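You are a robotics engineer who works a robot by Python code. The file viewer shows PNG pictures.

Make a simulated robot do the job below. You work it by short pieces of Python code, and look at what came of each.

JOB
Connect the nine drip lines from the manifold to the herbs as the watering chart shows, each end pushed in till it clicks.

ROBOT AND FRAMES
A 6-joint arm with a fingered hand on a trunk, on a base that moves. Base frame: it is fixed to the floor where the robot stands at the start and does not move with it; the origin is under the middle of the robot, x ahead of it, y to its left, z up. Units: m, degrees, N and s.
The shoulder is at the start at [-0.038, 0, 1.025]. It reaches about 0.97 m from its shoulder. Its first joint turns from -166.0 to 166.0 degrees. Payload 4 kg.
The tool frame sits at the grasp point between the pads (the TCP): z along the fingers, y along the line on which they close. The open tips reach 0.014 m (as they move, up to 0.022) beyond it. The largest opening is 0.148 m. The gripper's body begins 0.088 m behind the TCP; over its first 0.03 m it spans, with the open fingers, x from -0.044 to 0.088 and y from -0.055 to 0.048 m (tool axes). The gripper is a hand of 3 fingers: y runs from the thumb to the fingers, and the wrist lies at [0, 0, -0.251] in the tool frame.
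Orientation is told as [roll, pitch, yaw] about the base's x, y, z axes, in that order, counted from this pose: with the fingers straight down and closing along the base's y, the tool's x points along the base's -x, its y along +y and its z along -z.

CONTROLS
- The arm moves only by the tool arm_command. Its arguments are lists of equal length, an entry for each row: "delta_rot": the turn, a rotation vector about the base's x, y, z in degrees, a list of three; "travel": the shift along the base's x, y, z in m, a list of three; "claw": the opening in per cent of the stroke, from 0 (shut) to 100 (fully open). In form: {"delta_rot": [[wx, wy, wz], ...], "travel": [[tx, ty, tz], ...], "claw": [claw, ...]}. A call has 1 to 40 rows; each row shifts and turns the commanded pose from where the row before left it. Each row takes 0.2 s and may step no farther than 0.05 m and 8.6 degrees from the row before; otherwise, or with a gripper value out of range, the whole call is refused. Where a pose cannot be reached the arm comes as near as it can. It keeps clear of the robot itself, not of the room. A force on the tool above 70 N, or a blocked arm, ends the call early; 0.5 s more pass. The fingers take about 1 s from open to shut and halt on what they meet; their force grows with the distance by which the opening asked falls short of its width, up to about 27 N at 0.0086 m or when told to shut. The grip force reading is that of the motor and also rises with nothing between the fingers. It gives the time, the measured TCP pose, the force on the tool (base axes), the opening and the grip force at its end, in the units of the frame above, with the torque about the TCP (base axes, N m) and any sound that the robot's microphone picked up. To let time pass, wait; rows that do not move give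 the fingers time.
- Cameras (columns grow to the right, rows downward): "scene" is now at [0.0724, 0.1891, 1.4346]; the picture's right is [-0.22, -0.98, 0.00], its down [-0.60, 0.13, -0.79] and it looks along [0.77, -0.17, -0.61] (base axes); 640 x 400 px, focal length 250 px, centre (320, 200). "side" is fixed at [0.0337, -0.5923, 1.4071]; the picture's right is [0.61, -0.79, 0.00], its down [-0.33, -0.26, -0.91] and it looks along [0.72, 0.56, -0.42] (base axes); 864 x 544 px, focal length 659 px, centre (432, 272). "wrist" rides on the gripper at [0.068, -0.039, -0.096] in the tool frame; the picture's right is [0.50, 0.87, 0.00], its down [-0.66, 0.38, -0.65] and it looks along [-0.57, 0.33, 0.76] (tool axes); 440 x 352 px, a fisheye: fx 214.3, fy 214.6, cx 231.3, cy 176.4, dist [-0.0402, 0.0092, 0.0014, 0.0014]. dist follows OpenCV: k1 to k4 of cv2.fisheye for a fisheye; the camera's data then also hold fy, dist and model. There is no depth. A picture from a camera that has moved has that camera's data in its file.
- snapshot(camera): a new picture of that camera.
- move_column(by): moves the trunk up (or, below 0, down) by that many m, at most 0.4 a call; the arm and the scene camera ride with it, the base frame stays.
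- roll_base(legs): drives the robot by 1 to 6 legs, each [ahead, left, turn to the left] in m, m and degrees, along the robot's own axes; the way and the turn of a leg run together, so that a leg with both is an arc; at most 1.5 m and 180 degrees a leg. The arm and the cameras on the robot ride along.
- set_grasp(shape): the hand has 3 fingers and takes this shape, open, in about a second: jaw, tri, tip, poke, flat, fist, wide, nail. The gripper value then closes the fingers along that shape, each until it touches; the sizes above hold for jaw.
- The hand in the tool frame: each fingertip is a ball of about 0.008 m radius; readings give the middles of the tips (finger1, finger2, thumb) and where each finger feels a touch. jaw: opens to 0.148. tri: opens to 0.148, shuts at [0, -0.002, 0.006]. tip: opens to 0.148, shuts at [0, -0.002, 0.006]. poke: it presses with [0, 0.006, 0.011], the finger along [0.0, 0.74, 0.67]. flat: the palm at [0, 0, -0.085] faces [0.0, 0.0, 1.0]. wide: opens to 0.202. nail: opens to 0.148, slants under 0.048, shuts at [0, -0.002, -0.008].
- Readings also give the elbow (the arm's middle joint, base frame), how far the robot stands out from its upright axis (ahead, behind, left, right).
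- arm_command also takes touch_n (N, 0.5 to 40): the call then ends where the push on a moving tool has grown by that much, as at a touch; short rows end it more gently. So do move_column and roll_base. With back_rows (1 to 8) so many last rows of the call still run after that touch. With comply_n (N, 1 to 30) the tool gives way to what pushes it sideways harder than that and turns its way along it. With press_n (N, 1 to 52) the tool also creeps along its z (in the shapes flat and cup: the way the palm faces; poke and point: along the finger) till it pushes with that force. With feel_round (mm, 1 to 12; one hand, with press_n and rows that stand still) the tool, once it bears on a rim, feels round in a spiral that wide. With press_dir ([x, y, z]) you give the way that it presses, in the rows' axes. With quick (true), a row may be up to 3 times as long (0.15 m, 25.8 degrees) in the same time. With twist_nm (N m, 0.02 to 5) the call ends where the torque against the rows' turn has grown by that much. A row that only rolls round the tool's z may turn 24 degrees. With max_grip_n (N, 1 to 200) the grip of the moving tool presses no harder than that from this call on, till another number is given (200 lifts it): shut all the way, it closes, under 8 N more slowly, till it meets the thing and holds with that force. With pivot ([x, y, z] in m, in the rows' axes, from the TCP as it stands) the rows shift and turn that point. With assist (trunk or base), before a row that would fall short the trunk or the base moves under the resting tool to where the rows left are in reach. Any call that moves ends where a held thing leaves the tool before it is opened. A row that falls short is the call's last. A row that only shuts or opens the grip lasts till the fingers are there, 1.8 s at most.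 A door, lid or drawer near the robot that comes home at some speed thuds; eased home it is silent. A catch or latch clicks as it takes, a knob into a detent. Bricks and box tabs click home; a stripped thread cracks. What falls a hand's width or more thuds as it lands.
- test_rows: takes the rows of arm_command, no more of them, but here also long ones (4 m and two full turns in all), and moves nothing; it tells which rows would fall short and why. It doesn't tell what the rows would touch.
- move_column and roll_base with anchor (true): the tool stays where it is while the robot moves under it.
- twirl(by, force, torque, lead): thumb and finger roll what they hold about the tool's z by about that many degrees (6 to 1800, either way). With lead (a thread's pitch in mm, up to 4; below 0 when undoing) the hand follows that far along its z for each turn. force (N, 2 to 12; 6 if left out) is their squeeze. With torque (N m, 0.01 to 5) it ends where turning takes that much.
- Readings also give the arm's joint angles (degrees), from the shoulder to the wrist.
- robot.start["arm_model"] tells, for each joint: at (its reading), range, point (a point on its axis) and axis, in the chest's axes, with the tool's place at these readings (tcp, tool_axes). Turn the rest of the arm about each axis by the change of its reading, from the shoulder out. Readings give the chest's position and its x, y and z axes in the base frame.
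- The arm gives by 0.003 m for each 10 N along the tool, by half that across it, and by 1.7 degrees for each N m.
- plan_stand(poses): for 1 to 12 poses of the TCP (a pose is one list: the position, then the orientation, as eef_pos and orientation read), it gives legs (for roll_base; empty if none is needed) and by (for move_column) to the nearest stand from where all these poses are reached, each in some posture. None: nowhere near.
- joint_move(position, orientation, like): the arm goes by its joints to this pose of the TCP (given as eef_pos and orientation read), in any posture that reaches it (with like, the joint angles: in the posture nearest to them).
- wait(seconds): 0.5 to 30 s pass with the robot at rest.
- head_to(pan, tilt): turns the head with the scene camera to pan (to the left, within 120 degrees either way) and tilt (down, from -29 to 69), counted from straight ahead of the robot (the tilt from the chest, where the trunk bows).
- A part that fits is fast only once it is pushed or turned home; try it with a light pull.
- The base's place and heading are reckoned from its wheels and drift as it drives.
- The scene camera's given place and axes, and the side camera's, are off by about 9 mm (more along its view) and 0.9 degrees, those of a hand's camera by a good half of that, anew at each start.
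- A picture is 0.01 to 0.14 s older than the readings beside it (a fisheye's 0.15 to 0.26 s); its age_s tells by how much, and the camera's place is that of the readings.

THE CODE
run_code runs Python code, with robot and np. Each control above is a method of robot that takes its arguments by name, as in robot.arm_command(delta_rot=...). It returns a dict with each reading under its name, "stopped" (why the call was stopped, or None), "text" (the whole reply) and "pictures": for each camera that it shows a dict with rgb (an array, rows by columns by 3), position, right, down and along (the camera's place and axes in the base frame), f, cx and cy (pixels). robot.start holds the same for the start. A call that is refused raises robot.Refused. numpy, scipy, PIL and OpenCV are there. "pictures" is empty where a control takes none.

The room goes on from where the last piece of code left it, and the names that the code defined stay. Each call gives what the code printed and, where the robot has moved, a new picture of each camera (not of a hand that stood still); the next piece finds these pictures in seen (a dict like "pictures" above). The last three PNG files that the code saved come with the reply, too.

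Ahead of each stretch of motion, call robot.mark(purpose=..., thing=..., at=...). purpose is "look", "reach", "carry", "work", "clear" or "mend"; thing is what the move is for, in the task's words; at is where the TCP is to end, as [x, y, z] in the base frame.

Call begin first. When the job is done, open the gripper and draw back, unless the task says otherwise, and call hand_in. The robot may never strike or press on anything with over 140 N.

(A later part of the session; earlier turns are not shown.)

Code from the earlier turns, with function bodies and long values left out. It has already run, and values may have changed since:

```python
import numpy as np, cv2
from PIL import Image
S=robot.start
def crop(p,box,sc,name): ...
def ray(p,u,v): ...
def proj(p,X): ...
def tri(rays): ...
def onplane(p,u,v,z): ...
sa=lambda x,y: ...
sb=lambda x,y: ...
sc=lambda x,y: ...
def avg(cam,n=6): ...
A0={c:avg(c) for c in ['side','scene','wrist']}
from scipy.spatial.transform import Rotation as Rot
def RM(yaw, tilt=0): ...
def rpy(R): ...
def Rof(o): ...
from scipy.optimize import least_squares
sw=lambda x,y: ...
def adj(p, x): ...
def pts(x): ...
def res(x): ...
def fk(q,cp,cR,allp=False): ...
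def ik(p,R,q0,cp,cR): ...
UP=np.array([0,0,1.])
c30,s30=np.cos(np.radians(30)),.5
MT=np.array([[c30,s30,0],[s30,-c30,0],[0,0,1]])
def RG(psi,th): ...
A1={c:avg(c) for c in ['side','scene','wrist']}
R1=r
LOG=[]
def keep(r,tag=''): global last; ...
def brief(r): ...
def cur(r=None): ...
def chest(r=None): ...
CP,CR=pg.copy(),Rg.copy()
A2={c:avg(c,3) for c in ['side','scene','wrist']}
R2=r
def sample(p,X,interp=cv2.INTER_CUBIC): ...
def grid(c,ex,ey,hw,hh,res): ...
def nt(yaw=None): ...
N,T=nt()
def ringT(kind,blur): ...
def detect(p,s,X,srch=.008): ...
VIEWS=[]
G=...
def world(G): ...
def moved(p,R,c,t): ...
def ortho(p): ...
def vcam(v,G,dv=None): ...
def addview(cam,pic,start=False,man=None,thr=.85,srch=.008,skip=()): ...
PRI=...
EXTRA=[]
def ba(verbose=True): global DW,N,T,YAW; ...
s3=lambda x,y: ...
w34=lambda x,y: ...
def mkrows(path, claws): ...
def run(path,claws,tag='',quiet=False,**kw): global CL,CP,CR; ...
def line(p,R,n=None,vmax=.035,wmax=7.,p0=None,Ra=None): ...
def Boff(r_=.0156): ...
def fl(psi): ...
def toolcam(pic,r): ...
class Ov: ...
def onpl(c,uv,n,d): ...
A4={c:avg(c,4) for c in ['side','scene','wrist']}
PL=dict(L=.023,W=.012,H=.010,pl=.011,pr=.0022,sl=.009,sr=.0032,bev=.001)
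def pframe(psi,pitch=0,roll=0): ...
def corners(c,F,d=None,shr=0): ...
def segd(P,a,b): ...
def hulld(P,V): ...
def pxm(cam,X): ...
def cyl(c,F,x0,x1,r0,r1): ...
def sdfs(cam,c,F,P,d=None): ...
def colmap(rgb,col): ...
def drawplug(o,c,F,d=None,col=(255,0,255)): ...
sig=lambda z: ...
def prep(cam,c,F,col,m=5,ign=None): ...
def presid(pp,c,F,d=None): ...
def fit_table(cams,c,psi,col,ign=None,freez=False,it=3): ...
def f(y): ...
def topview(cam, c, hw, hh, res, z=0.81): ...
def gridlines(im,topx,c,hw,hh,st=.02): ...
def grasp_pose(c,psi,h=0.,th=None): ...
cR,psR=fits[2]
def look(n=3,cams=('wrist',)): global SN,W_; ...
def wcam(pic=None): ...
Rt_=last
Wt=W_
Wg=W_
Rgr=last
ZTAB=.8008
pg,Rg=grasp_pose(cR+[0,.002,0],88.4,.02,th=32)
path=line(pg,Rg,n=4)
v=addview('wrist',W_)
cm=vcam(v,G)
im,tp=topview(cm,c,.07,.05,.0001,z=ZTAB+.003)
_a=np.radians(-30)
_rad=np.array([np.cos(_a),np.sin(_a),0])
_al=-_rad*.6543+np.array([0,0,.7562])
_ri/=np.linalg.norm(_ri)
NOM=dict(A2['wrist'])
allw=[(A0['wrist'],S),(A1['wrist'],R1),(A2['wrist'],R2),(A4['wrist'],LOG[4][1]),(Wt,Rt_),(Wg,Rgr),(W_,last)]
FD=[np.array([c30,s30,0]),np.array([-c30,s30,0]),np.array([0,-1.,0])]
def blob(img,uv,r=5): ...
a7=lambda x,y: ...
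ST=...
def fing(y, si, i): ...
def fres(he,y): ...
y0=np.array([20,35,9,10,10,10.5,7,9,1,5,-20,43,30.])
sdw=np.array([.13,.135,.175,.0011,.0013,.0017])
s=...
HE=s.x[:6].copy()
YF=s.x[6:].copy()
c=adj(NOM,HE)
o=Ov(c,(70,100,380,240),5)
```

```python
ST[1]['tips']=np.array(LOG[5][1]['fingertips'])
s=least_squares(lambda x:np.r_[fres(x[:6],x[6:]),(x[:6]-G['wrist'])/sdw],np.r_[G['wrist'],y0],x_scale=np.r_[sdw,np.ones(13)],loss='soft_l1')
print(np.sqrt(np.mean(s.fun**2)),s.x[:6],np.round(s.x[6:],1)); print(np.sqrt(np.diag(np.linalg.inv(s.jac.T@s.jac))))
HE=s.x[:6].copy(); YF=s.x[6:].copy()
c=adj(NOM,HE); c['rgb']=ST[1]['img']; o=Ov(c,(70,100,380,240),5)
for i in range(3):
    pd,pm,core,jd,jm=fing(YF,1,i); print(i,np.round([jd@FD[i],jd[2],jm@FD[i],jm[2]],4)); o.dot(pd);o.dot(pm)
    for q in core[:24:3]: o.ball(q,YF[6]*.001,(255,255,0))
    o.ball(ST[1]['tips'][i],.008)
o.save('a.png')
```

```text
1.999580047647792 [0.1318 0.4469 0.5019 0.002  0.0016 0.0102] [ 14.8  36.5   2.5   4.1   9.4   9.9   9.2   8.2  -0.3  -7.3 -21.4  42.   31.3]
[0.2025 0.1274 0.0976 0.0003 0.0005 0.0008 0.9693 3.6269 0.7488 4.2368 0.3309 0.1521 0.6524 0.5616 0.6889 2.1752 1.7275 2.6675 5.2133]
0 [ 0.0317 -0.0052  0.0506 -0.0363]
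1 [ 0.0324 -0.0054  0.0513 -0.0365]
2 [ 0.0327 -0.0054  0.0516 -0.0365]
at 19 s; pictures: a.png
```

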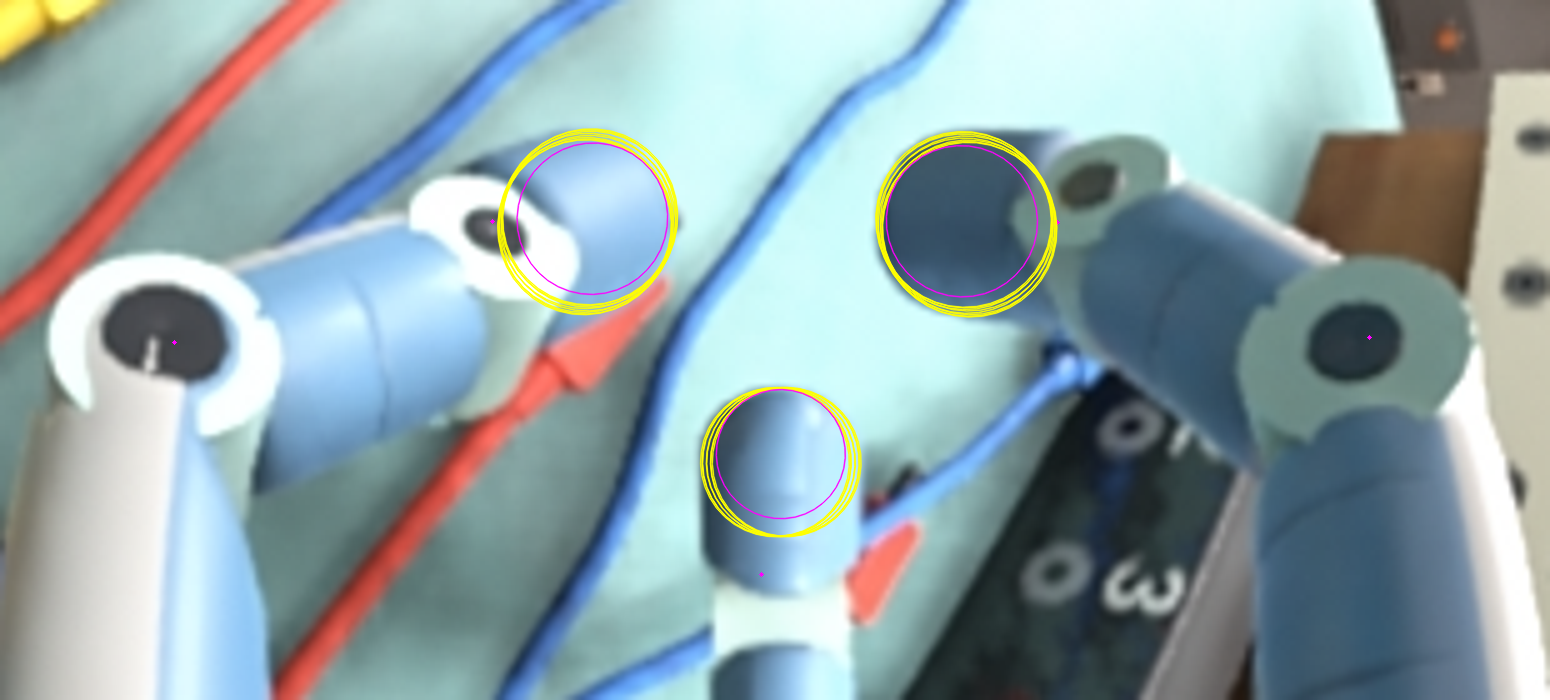

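```python
def fres2(he,y):
    c=adj(NOM,he); r=[]
    for si,s_ in enumerate(ST):
        for i in range(3):
            pd,pm,core,_,_=fing(y,si,i)
            r+=list((hulld(np.array(s_['sil'][i]),proj(c,core))-y[6]*.001*pxm(c,s_['tips'][i]))/.7)
    return np.array(r)
ysd=np.array([1,1,1,1,2,2,2,2,1.5,8,1,8,1.])
for k,pw in enumerate((sdw,sdw*[1,1,1,3,3,3])):
    s=least_squares(lambda x:np.r_[fres2(x[:6],x[6:]),(x[:6]-G['wrist'])/pw,(x[6:]-y0)/ysd],np.r_[G['wrist'],y0],x_scale=np.r_[sdw,np.ones(13)],loss='soft_l1')
    print(np.sqrt(np.mean(s.fun**2)),s.x[:6],np.round(s.x[6:],1)); print(np.sqrt(np.diag(np.linalg.inv(s.jac.T@s.jac)))[:6]); print(np.round(s.fun[:-19],1))
    if k==0: HE=s.x[:6].copy(); YF=s.x[6:].copy()
for si in (0,1):
    c=adj(NOM,HE); c['rgb']=ST[si]['img']; o=Ov(c,(50,70,400,270),4.4)
    for i in range(3):
        pd,pm,core,jd,jm=fing(YF,si,i)
        for q in core[:24:3]: o.ball(q,YF[6]*.001,(255,255,0))
        o.ball(ST[si]['tips'][i],.008)
    o.save('ab'[si]+'.png')
```

```text
1.1911621654521691 [0.1352 0.4334 0.493  0.0021 0.0015 0.0097] [ 20.   35.    9.   10.    9.4  10.    9.1   8.3  -0.   -4.7 -20.   40.7  30. ]
[0.2034 0.1242 0.1085 0.0003 0.0005 0.0008]
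[-1.3 -0.  -0.6 -0.3 -1.  -2.2  0.1  0.5  0.4  1.   1.1  0.4  0.2  0.8  0.5 -0.1 -0.3  0.9  0.3 -0.4 -1.6  3.6  0.5  0.2  0.5 -0.7 -0.7  0.7  0.5  0.  -0.5
 -1.  -0.3 -0.   0.5  0.2  0.1  0.4  0.4  0.6  0.2  0.1 -0.2 -4.5 -0.3  0.6 -0.2 -1.1 -3.1 -2.4 -0.6  1.8  0.2  1.   4. ]
1.1427828843373211 [0.131  0.4393 0.4951 0.0021 0.0016 0.01  ] [ 20.   35.    9.   10.    9.4   9.9   9.1   8.2  -0.2  -5.1 -20.   40.9  30. ]
[0.2122 0.1294 0.11   0.0003 0.0006 0.0008]
[-1.3 -0.1 -0.7 -0.4 -1.  -2.1  0.2  0.5  0.4  0.9  1.   0.4  0.2  0.8  0.6 -0.2 -0.4  0.8  0.3 -0.3 -1.5  3.6  0.6  0.3  0.5 -0.7 -0.7  0.7  0.5 -0.  -0.5
 -1.  -0.3  0.   0.5  0.2  0.1  0.4  0.4  0.6  0.2  0.1 -0.2 -4.5 -0.3  0.7 -0.1 -1.  -3.1 -2.4 -0.6  1.8  0.2  0.9  4. ]
at 19 s; pictures: a.png, b.png
```

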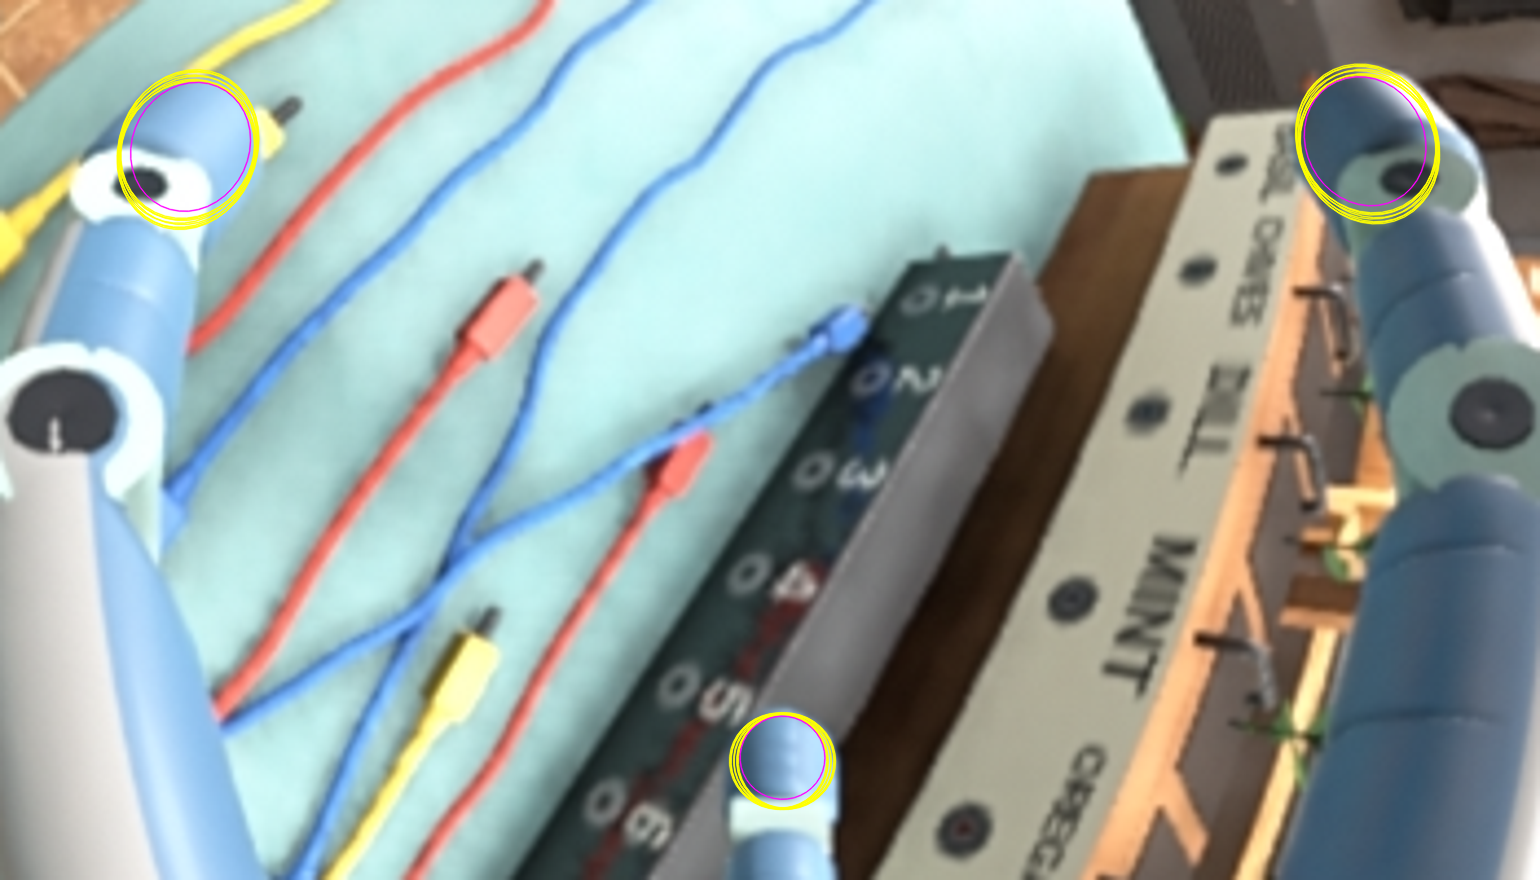

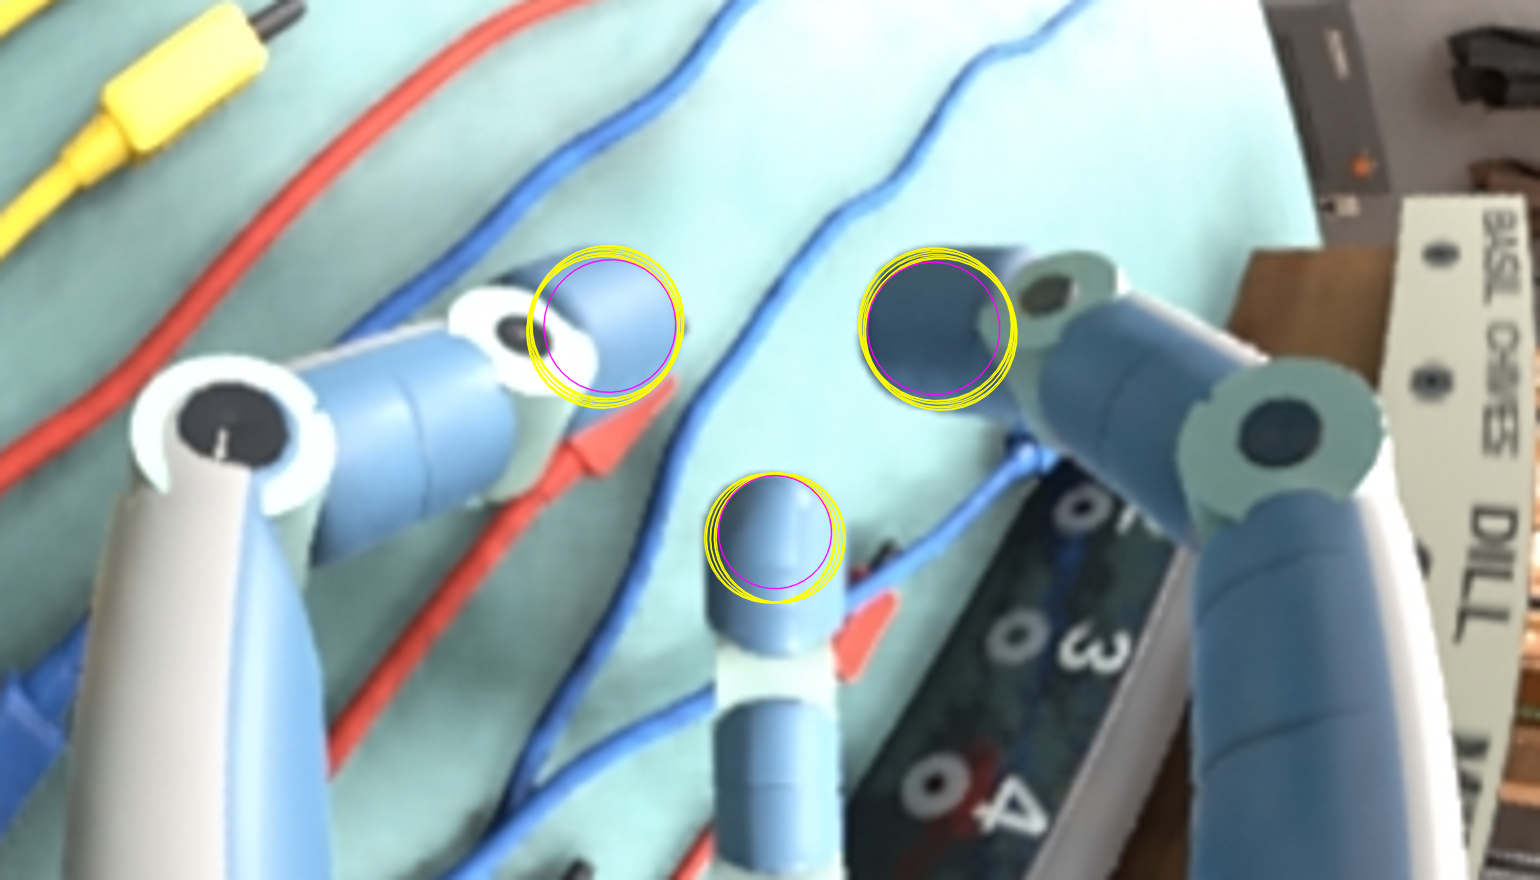

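```python
Cw=np.linalg.inv(s.jac.T@s.jac)
s=least_squares(lambda x:np.r_[fres2(x[:6],x[6:]),(x[:6]-G['wrist'])/(sdw*10),(x[6:]-y0)/ysd],np.r_[HE,YF],x_scale=np.r_[sdw,np.ones(13)],loss='soft_l1')
Cw=np.linalg.inv(s.jac.T@s.jac)[:6,:6]*1.5**2; HEf=s.x[:6].copy(); Lw=np.linalg.cholesky(np.linalg.inv(Cw)).T; print(HEf,np.sqrt(np.diag(Cw)))
PRI['wrist']=np.r_[[.35]*3,.003,.003,.007]; PRI['side']=PRI['scene']=np.r_[[.55]*3,.005,.005,.012]
tabprior=EXTRA[0]
EXTRA[:]=[lambda g:Lw@(g['wrist']-HEf)]
ba()
EXTRA.append(tabprior); ba()
```

```text
[-0.3835  0.5837  0.5277  0.0017  0.0006  0.0099] [0.4355 0.5465 0.2863 0.0013 0.0012 0.0013]
side [-0.6763 -0.0234  0.0887 -0.0009  0.0047 -0.0047] +- [0.131  0.1595 0.1385 0.003  0.0026 0.0029]
scene [ 0.3677  0.5447  0.6322 -0.004   0.0127  0.0118] +- [0.2284 0.1796 0.1311 0.0023 0.0033 0.002 ]
wrist [0.3014 0.4868 0.555  0.0019 0.0021 0.0101] +- [0.1158 0.1036 0.1153 0.0003 0.0007 0.0012]
st [0.0018 0.0035 0.2619] +- [0.0015 0.0017 0.1351]
rig [-5.4252  0.881   0.0606  0.9042  0.0847  0.8295  0.0658  0.8183  0.0449 -0.026 ] +- [0.1541 0.0014 0.0007 0.0011 0.0003 0.0013 0.0007 0.0012 0.0001 0.0814]
zp [0.8029] +- [0.0013]
scene 34 0.47 [-0.0228  0.0103 -0.0551  0.     -0.0002 -0.0002]
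wrist 26 0.47 [-0.0016 -0.0445  0.0624  0.0001  0.0003  0.0003]
scene 34 0.4 [ 0.0255 -0.0279  0.0194 -0.0001  0.0003  0.    ]
wrist 18 0.6 [-0.0004  0.0199  0.0635 -0.0004 -0.0004  0.0002]
wrist 22 0.97 [-0.0478  0.0402  0.0668  0.0007  0.0007  0.    ]
wrist 11 0.77 [-0.0153  0.174  -0.0657  0.0004 -0.0008 -0.0007]
wrist 5 0.4 [-0.0169 -0.0591  0.0673 -0.0001  0.0015  0.0009]
wrist 4 0.66 [ 0.426  -0.0027 -0.1702 -0.0006 -0.0013 -0.0003]
side [-0.708  -0.0574  0.119  -0.0016  0.0036 -0.0036] +- [0.1291 0.1592 0.1372 0.003  0.0025 0.0029]
scene [ 0.3284  0.5607  0.6242 -0.0032  0.0119  0.0119] +- [0.2262 0.1789 0.1313 0.0023 0.0033 0.0021]
wrist [0.3021 0.5083 0.5586 0.002  0.0017 0.0085] +- [0.1166 0.1031 0.115  0.0003 0.0007 0.001 ]
st [0.0028 0.0039 0.2545] +- [0.0014 0.0017 0.1353]
rig [-5.4272  0.879   0.0603  0.9061  0.0844  0.8276  0.0655  0.8205  0.0447 -0.0239] +- [0.1541 0.0011 0.0007 0.0008 0.0002 0.001  0.0007 0.0007 0.0001 0.0814]
zp [0.8054] +- [0.0006]
scene 34 0.46 [-0.0269  0.0098 -0.0577 -0.     -0.0002 -0.0002]
wrist 26 0.46 [-0.0095 -0.0271  0.0611  0.0002  0.0003  0.0001]
scene 34 0.4 [ 0.0295 -0.0256  0.0216 -0.      0.0003  0.    ]
wrist 18 0.58 [-0.0005  0.0255  0.0604 -0.0003 -0.0003 -0.    ]
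wrist 22 0.99 [-0.0499  0.0438  0.0702  0.0006  0.0007  0.0002]
wrist 11 0.82 [-0.0042  0.1686 -0.0585  0.0004 -0.0007 -0.0002]
wrist 5 0.43 [-0.0208 -0.0842  0.0748 -0.      0.0015  0.0014]
wrist 4 0.68 [ 0.4018 -0.033  -0.1909 -0.0007 -0.0018  0.0001]
at 19 s; pictures: none, as the robot has not moved
```

```python
ZTAB=.8003; ZP=ZTAB+.005
def fingermask(cam,p,R,tips,grow=.0115):
    segs=[]
    for i,t in enumerate(np.array(tips)):
        e=FD[i]; rr=t@e; a=np.radians(np.clip(42+(.0227-rr)*800+(.006-t[2])*2000,0,80)); b=a-np.radians(11)
        jd=t-(-e*np.sin(a)+np.array([0,0,np.cos(a)]))*.017; jm=jd-(-e*np.sin(b)+np.array([0,0,np.cos(b)]))*.035
        for A_,B_ in((t,jd),(jd,jm)):
            A_=p+R@A_;B_=p+R@B_; segs.append((proj(cam,A_),proj(cam,B_),grow*pxm(cam,(A_+B_)/2),i))
    return lambda P,which=(0,1,2): np.min([segd(P,a,b)-r_ for a,b,r_,i in segs if i in which],0)<0
def handcam(pic=None,r=None,pose=None):
    p,R=pose or cur(r); q=adj(NOM,G['wrist']); q['rgb']=(pic or W_)['rgb']; q['position']=p+R@q['position']
    for k in('right','down','along'): q[k]=R@q[k]
    return q
def bestpose(pic=None,r=None,cmd=True):
    # mean of the pose reading, the picture's own pose reading and (in free air) the commanded pose
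    pic=ortho(pic or W_); p,R=cur(r); Bn=np.stack([NOM['right'],NOM['down'],NOM['along']],1); Rc=np.stack([pic['right'],pic['down'],pic['along']],1)@Bn.T
    Rs=[R,Rc]+([CR] if cmd else []); Rm=Rot.from_matrix(Rs).mean().as_matrix()
    ps=[p,pic['position']-Rm@NOM['position']]+([CP] if cmd else [])
    return np.mean(ps,0),Rm
def locate(c,psi,col,name='a.png',z=None,pose=None):
    pose=pose or bestpose(); cm=handcam(pose=pose); ign=fingermask(cm,*pose,last['fingertips'])
    c=np.array([c[0],c[1],z or ZP]); c,psi,e=fit_table([cm],c,psi,col,ign)
    u=proj(cm,c).astype(int); o=Ov(cm,(u[0]-80,u[1]-60,u[0]+80,u[1]+60),6); drawplug(o,c,pframe(psi))
    for t in last['fingertips']: o.ball(pose[0]+pose[1]@np.array(t),.0095,(255,255,0))
    o.save(name); print('plug',c,round(psi,1),'err',round(e,3),'cmd-pose mm',np.round((CP-pose[0])*1000,1))
    return c,psi,CP-pose[0]
cR,psR,dcm=locate([.716,.129],91,'R')
def rof(claw): return .008+claw*.00074
def hpose(B,psi,th,r):
    R=RG(psi,th); return B-R@Boff(r),R
HB=.0096
f_,l_=fl(psR)
def Bpt(c,psi,back,h=0.,side=0.):
    f_,l_=fl(psi); return np.array([c[0],c[1],ZTAB+HB+h])-f_*back+l_*side
print(Bpt(cR,psR,.007))
```

```text
plug [0.7154 0.1272 0.8053] 95.6 err 0.143 cmd-pose mm [ 0.7 -0.5 -0. ]
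[0.7161 0.1202 0.8099]
at 19 s; pictures: a.png
```

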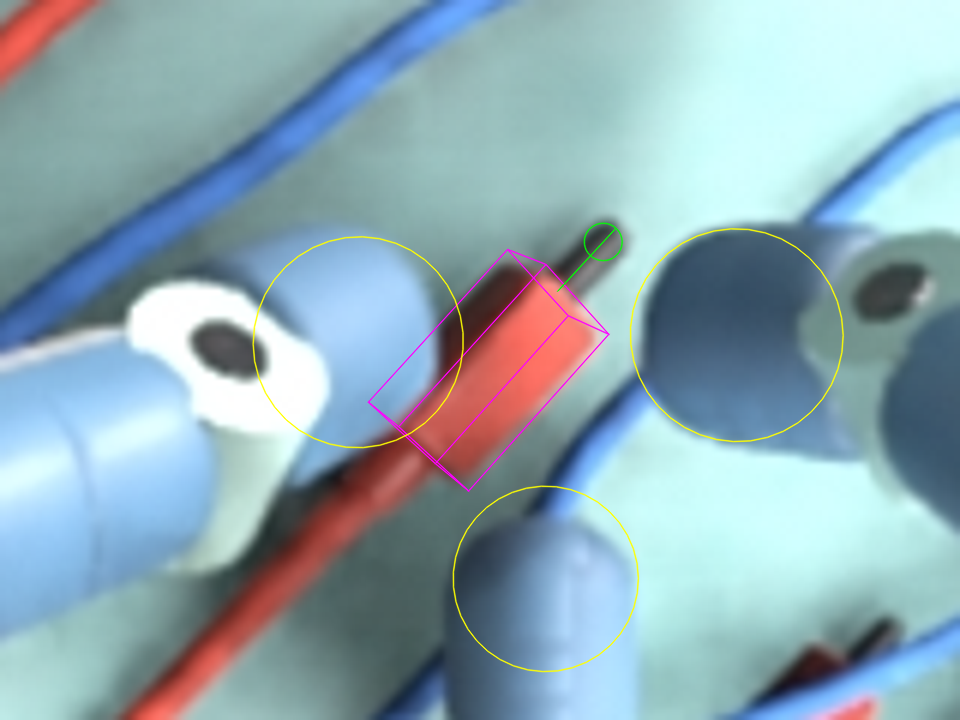

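```python
def colmap(rgb,col):
    x=rgb.astype(float); R_,G_,B_=x[...,0],x[...,1],x[...,2]; n=(x.max(-1)+25)**.8
    if col=='R': return (R_-(G_+B_)/2)/n
    if col=='Y': return ((R_+G_)/2-B_+.5*(R_-G_))/n
    return (B_-G_+.35*(G_-R_))/n
def mk(pic,r):
    pose=bestpose(pic,r,False); cm=handcam(pic,pose=pose); return cm,fingermask(cm,*pose,r['fingertips'],.0105)
c1=mk(W_,last); c2=mk(Wt,Rt_); c3=mk(A4['wrist'],LOG[5][1]); c4=mk(A2['wrist'],R2)
items=[(c1,'R2L',93,[.7154,.1272,ZP]),(c1,'Y2L',84,None),(c2,'R2L',90,[.714,.124,ZP]),(c2,'Y2L',84,None),(c3,'Y3L',92,None),(c4,'R2L',89,None)]
fits=[]
for (cm,ig),k,ps,c in items:
    c=np.array(c if c else np.r_[DW[k][:2],ZP]); c,ps,e=fit_table([cm],c,ps,k[0],ig); fits.append((c,ps)); print(k,c,round(ps,1),round(e,3))
pps=[prep(cm,c,pframe(ps),k[0],4,ig) for ((cm,ig),k,_,_),(c,ps) in zip(items,fits)]
kk=['L','W','H','pl','pr','bev']
def f(y):
    d=dict(PL); 
    for i,k in enumerate(kk): d[k]=PL[k]+y[i]*.001
    return np.concatenate([presid(pp,fits[i][0]+np.r_[y[7+3*i:9+3*i],0]*.001,pframe(fits[i][1]+y[9+3*i]),d) for i,pp in enumerate(pps)]+[y[5:7]])
s=least_squares(f,np.zeros(7+3*len(items)),loss='soft_l1',f_scale=.4,max_nfev=30)
for i,k in enumerate(kk): PL[k]=float(PL[k]+s.x[i]*.001)
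print(PL)
ims=[]
for i,((cm,ig),k,_,_) in enumerate(items[:6]):
    c=fits[i][0]+np.r_[s.x[7+3*i:9+3*i],0]*.001; print(k,c,fits[i][1]+s.x[9+3*i]); u=proj(cm,c).astype(int); o=Ov(cm,(u[0]-35,u[1]-35,u[0]+35,u[1]+35),7); drawplug(o,c,pframe(fits[i][1]+s.x[9+3*i])); ims.append(o.im)
Image.fromarray(np.vstack([np.hstack(ims[:3]),np.hstack(ims[3:])])).save('a.png')
```

```text
R2L [0.7151 0.1274 0.8053] 96.0 0.12
Y2L [0.6269 0.1057 0.8053] 83.4 0.116
R2L [0.714  0.1205 0.8053] 88.8 0.103
Y2L [0.628  0.1033 0.8053] 83.9 0.097
Y3L [0.766  0.0336 0.8053] 91.2 0.153
R2L [0.7152 0.1226 0.8053] 88.0 0.093
{'L': 0.026936939423073222, 'W': 0.012357264373936113, 'H': 0.014411971985644523, 'pl': 0.009254459649677674, 'pr': 0.002302489486003243, 'sl': 0.009, 'sr': 0.0035, 'bev': 0.004358645670169472}
R2L [0.7151 0.1269 0.8053] 95.98411735701515
Y2L [0.6268 0.1051 0.8053] 83.49622810107076
R2L [0.714  0.1197 0.8053] 90.13899617777855
Y2L [0.628  0.1028 0.8053] 84.04660840976837
Y3L [0.7659 0.0332 0.8053] 91.01840208633915
R2L [0.7152 0.1221 0.8053] 88.33508648671666
at 19 s; pictures: a.png
```

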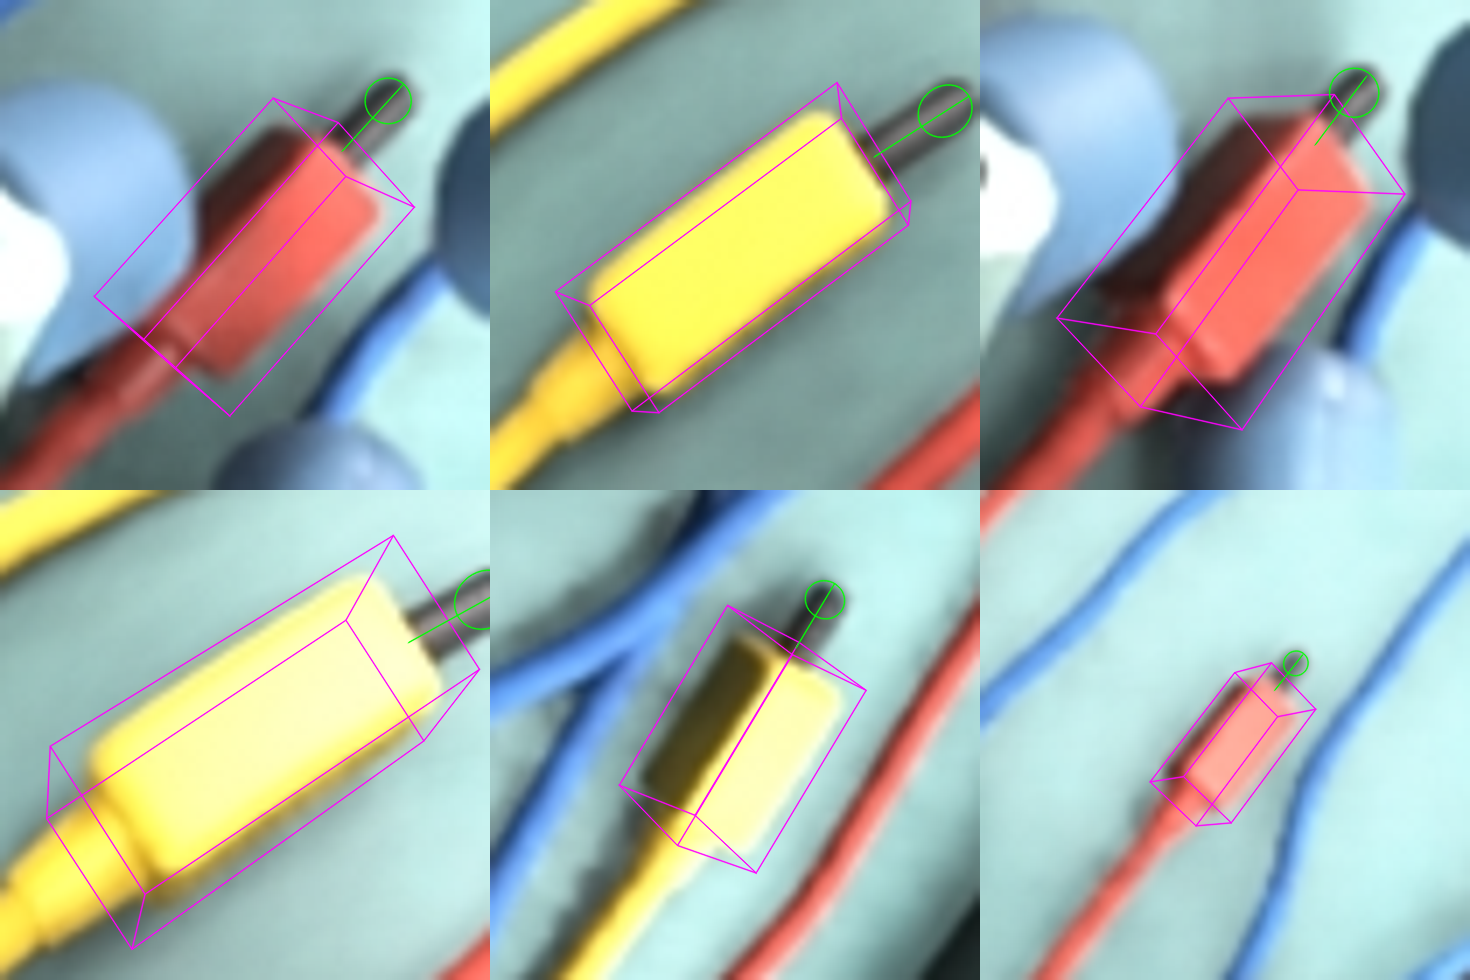

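```python
PL.update(L=.0245,W=.012,H=.0105,bev=.0013,pl=.0105,pr=.0023)
VIEWS.pop()
r=keep(robot.wait(seconds=.5)); look(3)
v=addview('wrist',W_); print(v['obs'].keys()); ba()
cR,psR,dcm=locate([.715,.126],93,'R')
```

```text
dict_keys(['chives', 'dill', 'o4', 'o7'])
side [-0.6741 -0.0338  0.07   -0.0014  0.004  -0.0047] +- [0.129  0.158  0.136  0.003  0.0025 0.0029]
scene [ 0.3654  0.5693  0.63   -0.0033  0.0122  0.0115] +- [0.2268 0.1782 0.1304 0.0023 0.0033 0.0021]
wrist [0.2371 0.4321 0.4839 0.0021 0.0016 0.0085] +- [0.1148 0.1009 0.1124 0.0003 0.0007 0.001 ]
st [0.0022 0.0041 0.2219] +- [0.0014 0.0017 0.134 ]
rig [-5.439   0.8793  0.0601  0.9061  0.0845  0.8281  0.0653  0.8202  0.0448 -0.0312] +- [0.1516 0.001  0.0007 0.0008 0.0002 0.001  0.0007 0.0007 0.0001 0.0812]
zp [0.805] +- [0.0006]
scene 34 0.48 [-0.0305  0.0083 -0.0485  0.     -0.0002 -0.0002]
wrist 26 0.46 [0.013  0.0056 0.0526 0.0001 0.0003 0.    ]
scene 34 0.41 [ 0.0327 -0.0257  0.0126 -0.0001  0.0003  0.    ]
wrist 18 0.59 [ 0.0257  0.0585  0.0397 -0.0005 -0.0003  0.    ]
wrist 22 0.97 [0.0381 0.0258 0.0373 0.0007 0.0006 0.0002]
wrist 11 0.81 [ 0.0639  0.1509 -0.0966  0.0003 -0.001  -0.0003]
wrist 5 0.37 [ 0.072  -0.0924  0.0285 -0.0001  0.0012  0.0012]
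wrist 4 0.28 [-0.1508  0.0087 -0.0108 -0.0003 -0.0009  0.0002]
plug [0.7155 0.1265 0.8053] 95.4 err 0.124 cmd-pose mm [ 0.5 -0.4  0. ]
at 19 s; pictures: scene, wrist, side, a.png
```

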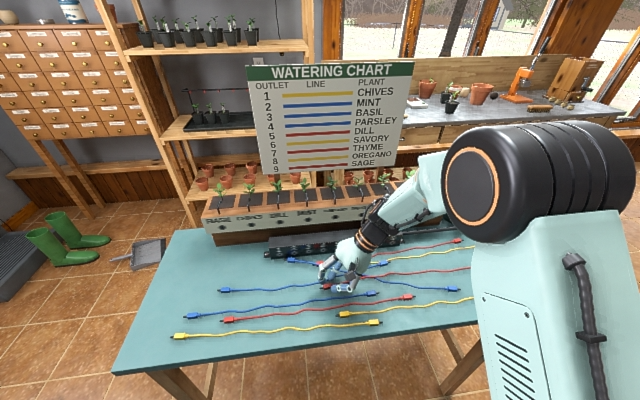

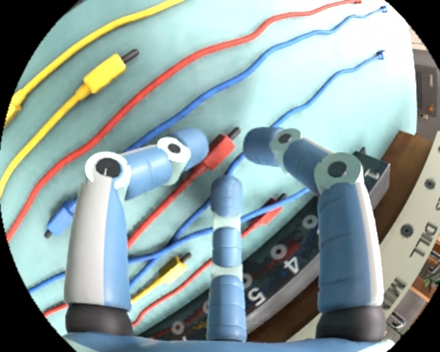

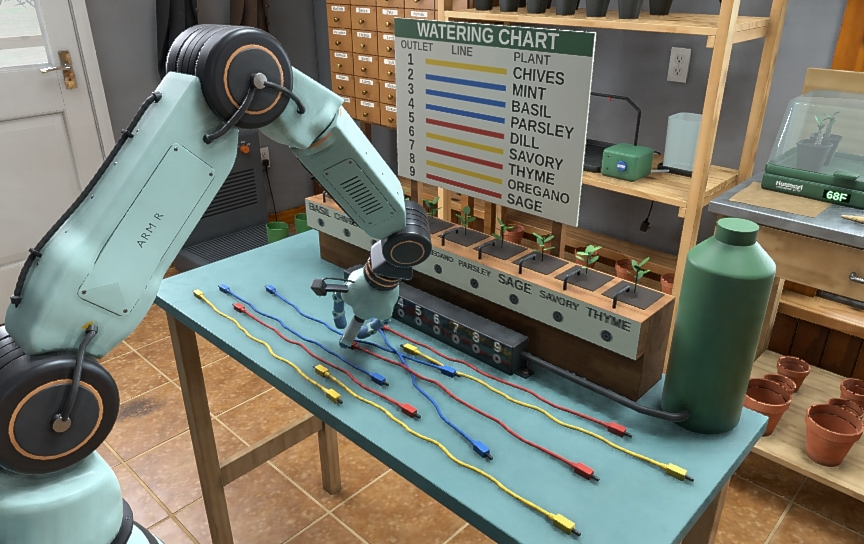

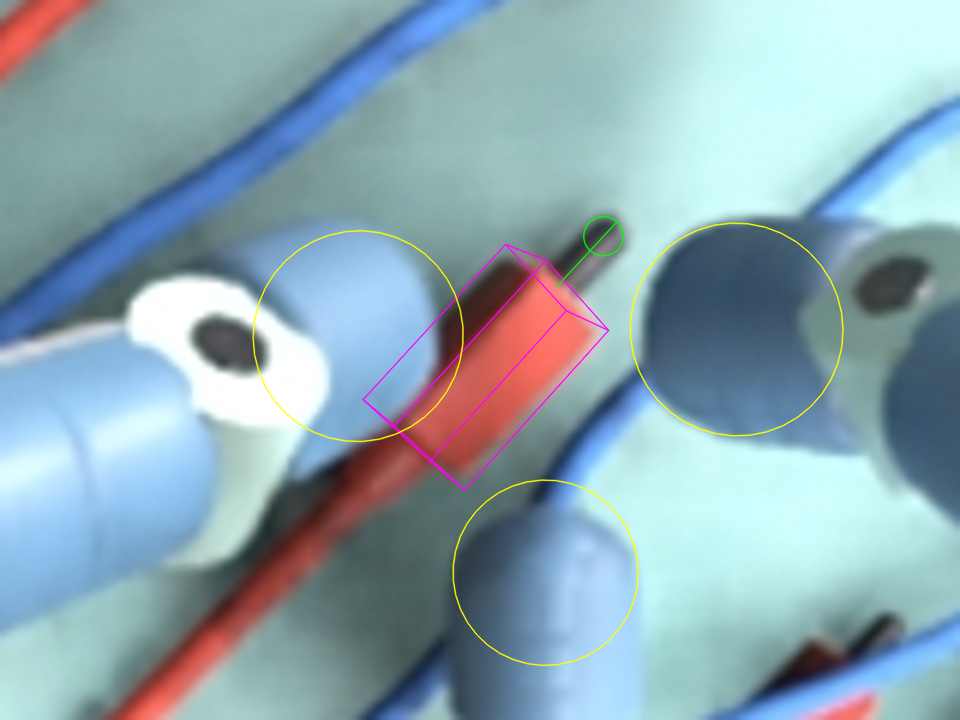

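```python
ps=94
wps=[(.026,.008,.004,32,16),(.030,.0005,.004,32,16),(.028,.0003,.003,32,19),(.021,.0003,.001,32,23),(.013,.0003,0,32,27),(.005,.0003,0,33,29),(.004,.0005,0,36,29),(.006,.001,0,40,25),(.007,.001,0,43,21),(.007,.001,0,45,17),(.007,.001,0,45,17),(.007,.001,0,45,17)]
path=[hpose(Bpt(cR,ps,b,h,sd)+dcm,ps,th,rof(cl)) for b,h,sd,th,cl in wps]
r=run(path,[w[-1] for w in wps],'sweep')
look(3)
cR,psR,dcm=locate(cR,psR,'R')
pose=bestpose(); print([pose[0]+pose[1]@np.array(t) for t in last['fingertips']])
```

```text
t 22.2 stop None p [0.7152, 0.1201, 0.8229] o [26.4, 37.7, -46.9] F [-0.4, 1.1, 2.8] M [0.02, -0.01, 0.04] open 0.0257 gf 0.0
  tips [[0.018, 0.0098, 0.0058], [-0.0216, 0.0131, 0.0063], [-0.0004, -0.0214, 0.0064]] q [10.9, 35.1, 0.0, 98.7, -127.5, -63.0, 98.7]
   ['mean force: [-0.34, -0.33, 3.61]', 'touch: [-, [-0.0221, 0.0077, 0.0152], -]', "joints allow a turn about the tool's z of: [70.0, -270.0]"]
  p-cmd mm [-1.1 -2.1  0.5] rot [-0.13  0.05 -0.03]
plug [0.7143 0.1261 0.8053] 94.5 err 0.113 cmd-pose mm [ 0.4  1.4 -0.1]
[array([0.7141, 0.1393, 0.8329]), array([0.7383, 0.1182, 0.8094]), array([0.6979, 0.1162, 0.8102])]
at 22 s; pictures: scene, wrist, side, a.png
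```

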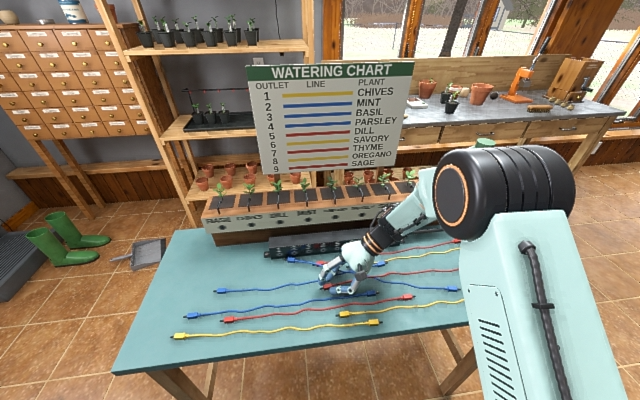

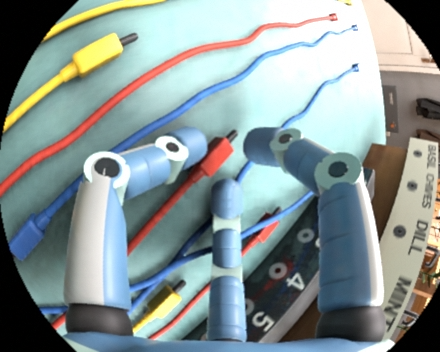

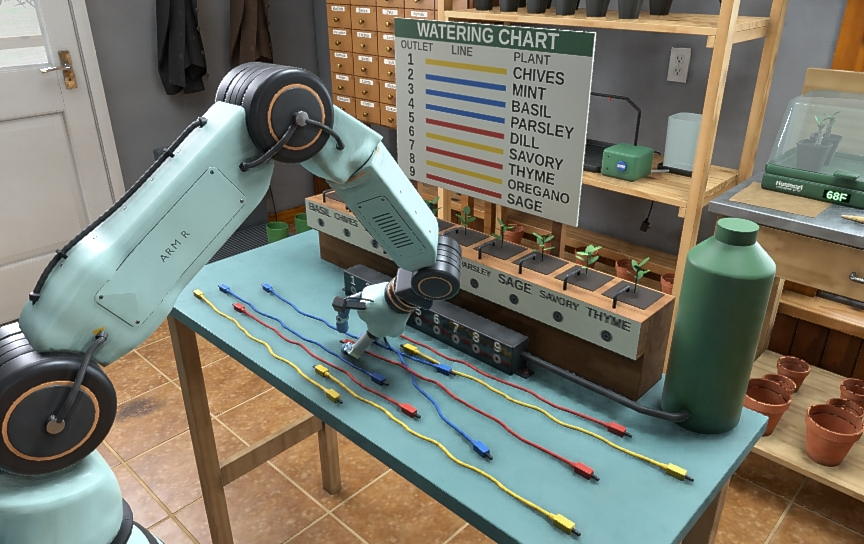

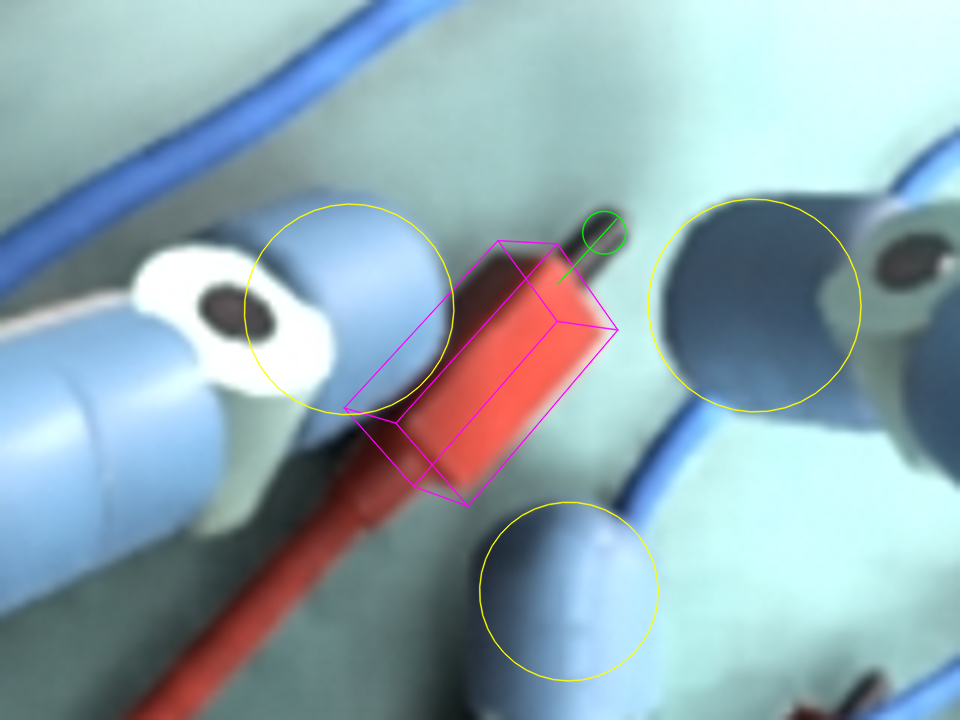

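```python
def tipinfo(r=None):
    r=r or last; p,R=cur(r)
    for nm,t in zip(('top','right','left'),r['fingertips']):
        t=np.array(t); w=p+R@t; print('   ',nm,'u,l,z mm',np.round(MT@t*1000,1),'height over table',round((w[2]-ZTAB)*1000,1))
    tc_=r.get('touch')
    if tc_:
        for nm,t in zip(('top','right','left'),tc_):
            if t is not None and not isinstance(t,str): print('    touch',nm,np.round(MT@np.array(t)*1000,1),'height',round(((p+R@np.array(t))[2]-ZTAB)*1000,1))
print(last.get('touch'))
path=[(CP-UP*d,CR) for d in (.0012,.0028,.0042,.0052,.0052,.0052)]
r=run(path,[13,9,5,0,0,0],'pinch2',max_grip_n=8); tipinfo()
look(3); Ov(handcam(),(150,110,300,230),7).save('a.png')
```

```text
[None, [-0.0221, 0.0077, 0.0152], None]
t 23.9 stop None p [0.7152, 0.1212, 0.8193] o [26.4, 37.8, -46.9] F [-1.0, 0.5, 6.5] M [0.04, 0.09, 0.01] open 0.0136 gf 5.2
  tips [[0.006, 0.0026, 0.0076], [-0.0151, 0.0091, 0.0054], [-0.0004, -0.0168, 0.0044]] q [10.9, 35.6, 0.0, 98.6, -127.3, -62.9, 98.4]
   ['mean force: [-0.08, 0.21, 6.76]', 'touch: [[0.0057, 0.0024, 0.016], -, [-0.0051, -0.0184, 0.0135]]', "joints allow a turn about the tool's z of: [70.0, -270.0]"]
  p-cmd mm [-1.1 -1.   2.1] rot [-0.06  0.12 -0.03]
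    top u,l,z mm [6.5 0.7 7.6] height over table 18.2
    right u,l,z mm [ -8.5 -15.4   5.4] height over table 9.1
    left u,l,z mm [-8.7 14.3  4.4] height over table 9.7
    touch top [ 6.1  0.8 16. ] height 12.0
    touch left [-13.6  13.4  13.5] height -0.1
at 24 s; pictures: scene, wrist, side, a.png
```

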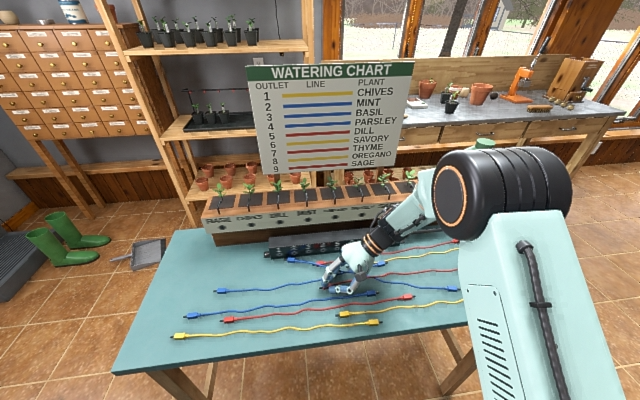

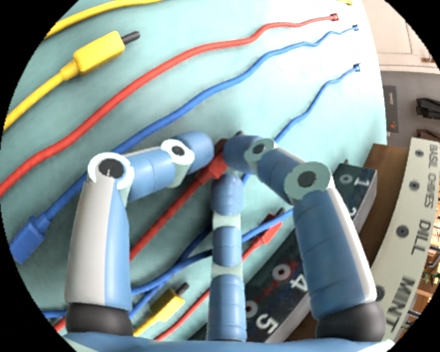

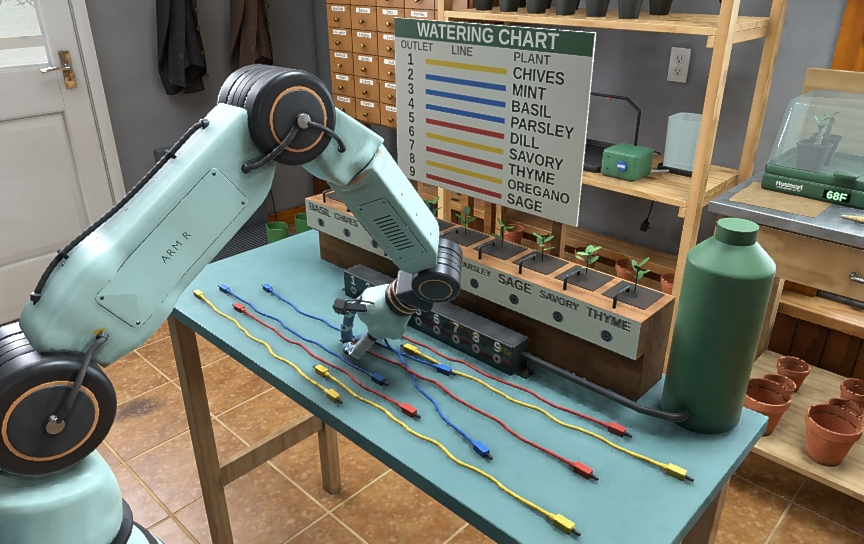

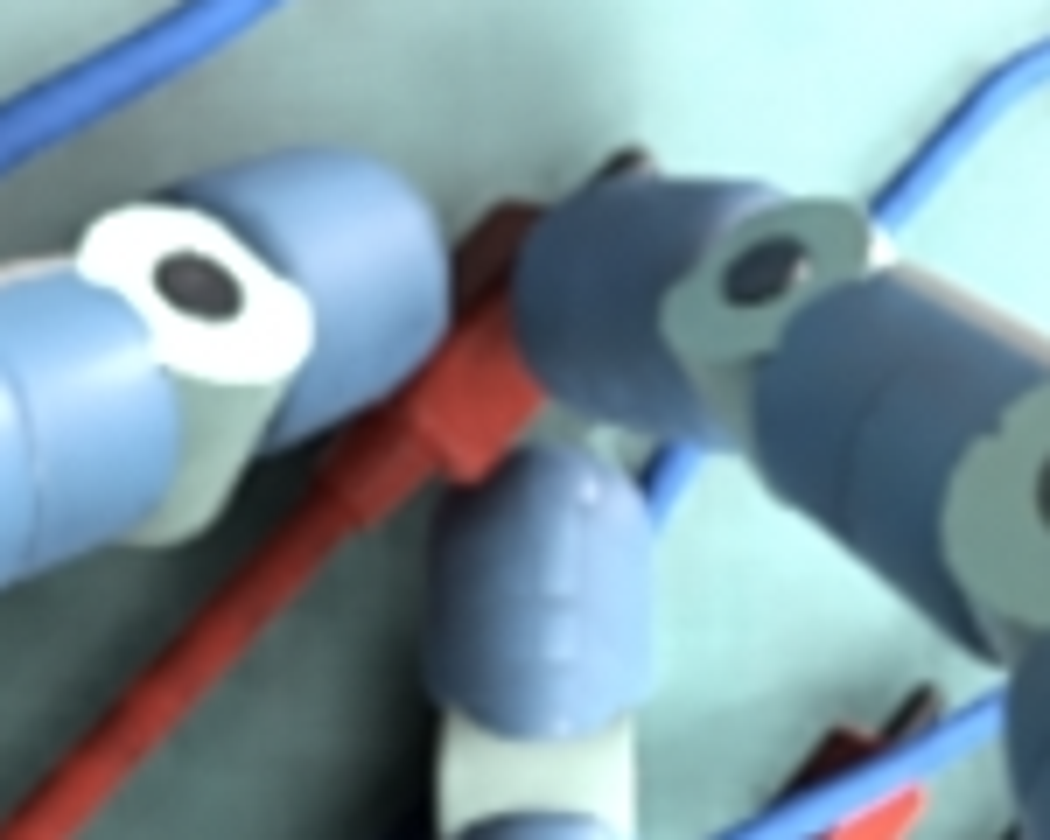

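```python
path=[(CP+UP*d,CR) for d in (.0005,.0005,.0005)]
r=run(path,[0,0,0],'pinch3',max_grip_n=10); tipinfo()
look(3); Ov(handcam(),(150,110,300,230),7).save('a.png')
```

```text
t 24.7 stop None p [0.716, 0.1217, 0.8182] o [26.4, 37.8, -46.9] F [-0.3, 0.5, 7.2] M [0.15, 0.01, 0.0] open 0.0129 gf 5.6
  tips [[0.006, 0.0026, 0.0076], [-0.0123, 0.0068, 0.004], [0.0, -0.0157, 0.0041]] q [10.9, 35.6, 0.0, 98.6, -127.2, -62.9, 98.3]
   ['mean force: [0.48, 0.35, 6.84]', 'touch: [[0.0049, 0.0029, 0.0144], [-0.0088, 0.0023, 0.004], [-0.003, -0.0089, 0.0054]]', "joints allow a turn about the tool's z of: [70.0, -270.0]"]
  p-cmd mm [-0.3 -0.5  0.5] rot [-0.06  0.12 -0.03]
    top u,l,z mm [6.5 0.7 7.6] height over table 17.1
    right u,l,z mm [ -7.3 -12.    4. ] height over table 9.9
    left u,l,z mm [-7.8 13.6  4.1] height over table 9.5
    touch top [ 5.7 -0.1 14.4] height 11.7
    touch right [-6.5 -6.4  4. ] height 10.5
    touch left [-7.   6.2  5.4] height 9.1
at 25 s; pictures: scene, wrist, side, a.png
```

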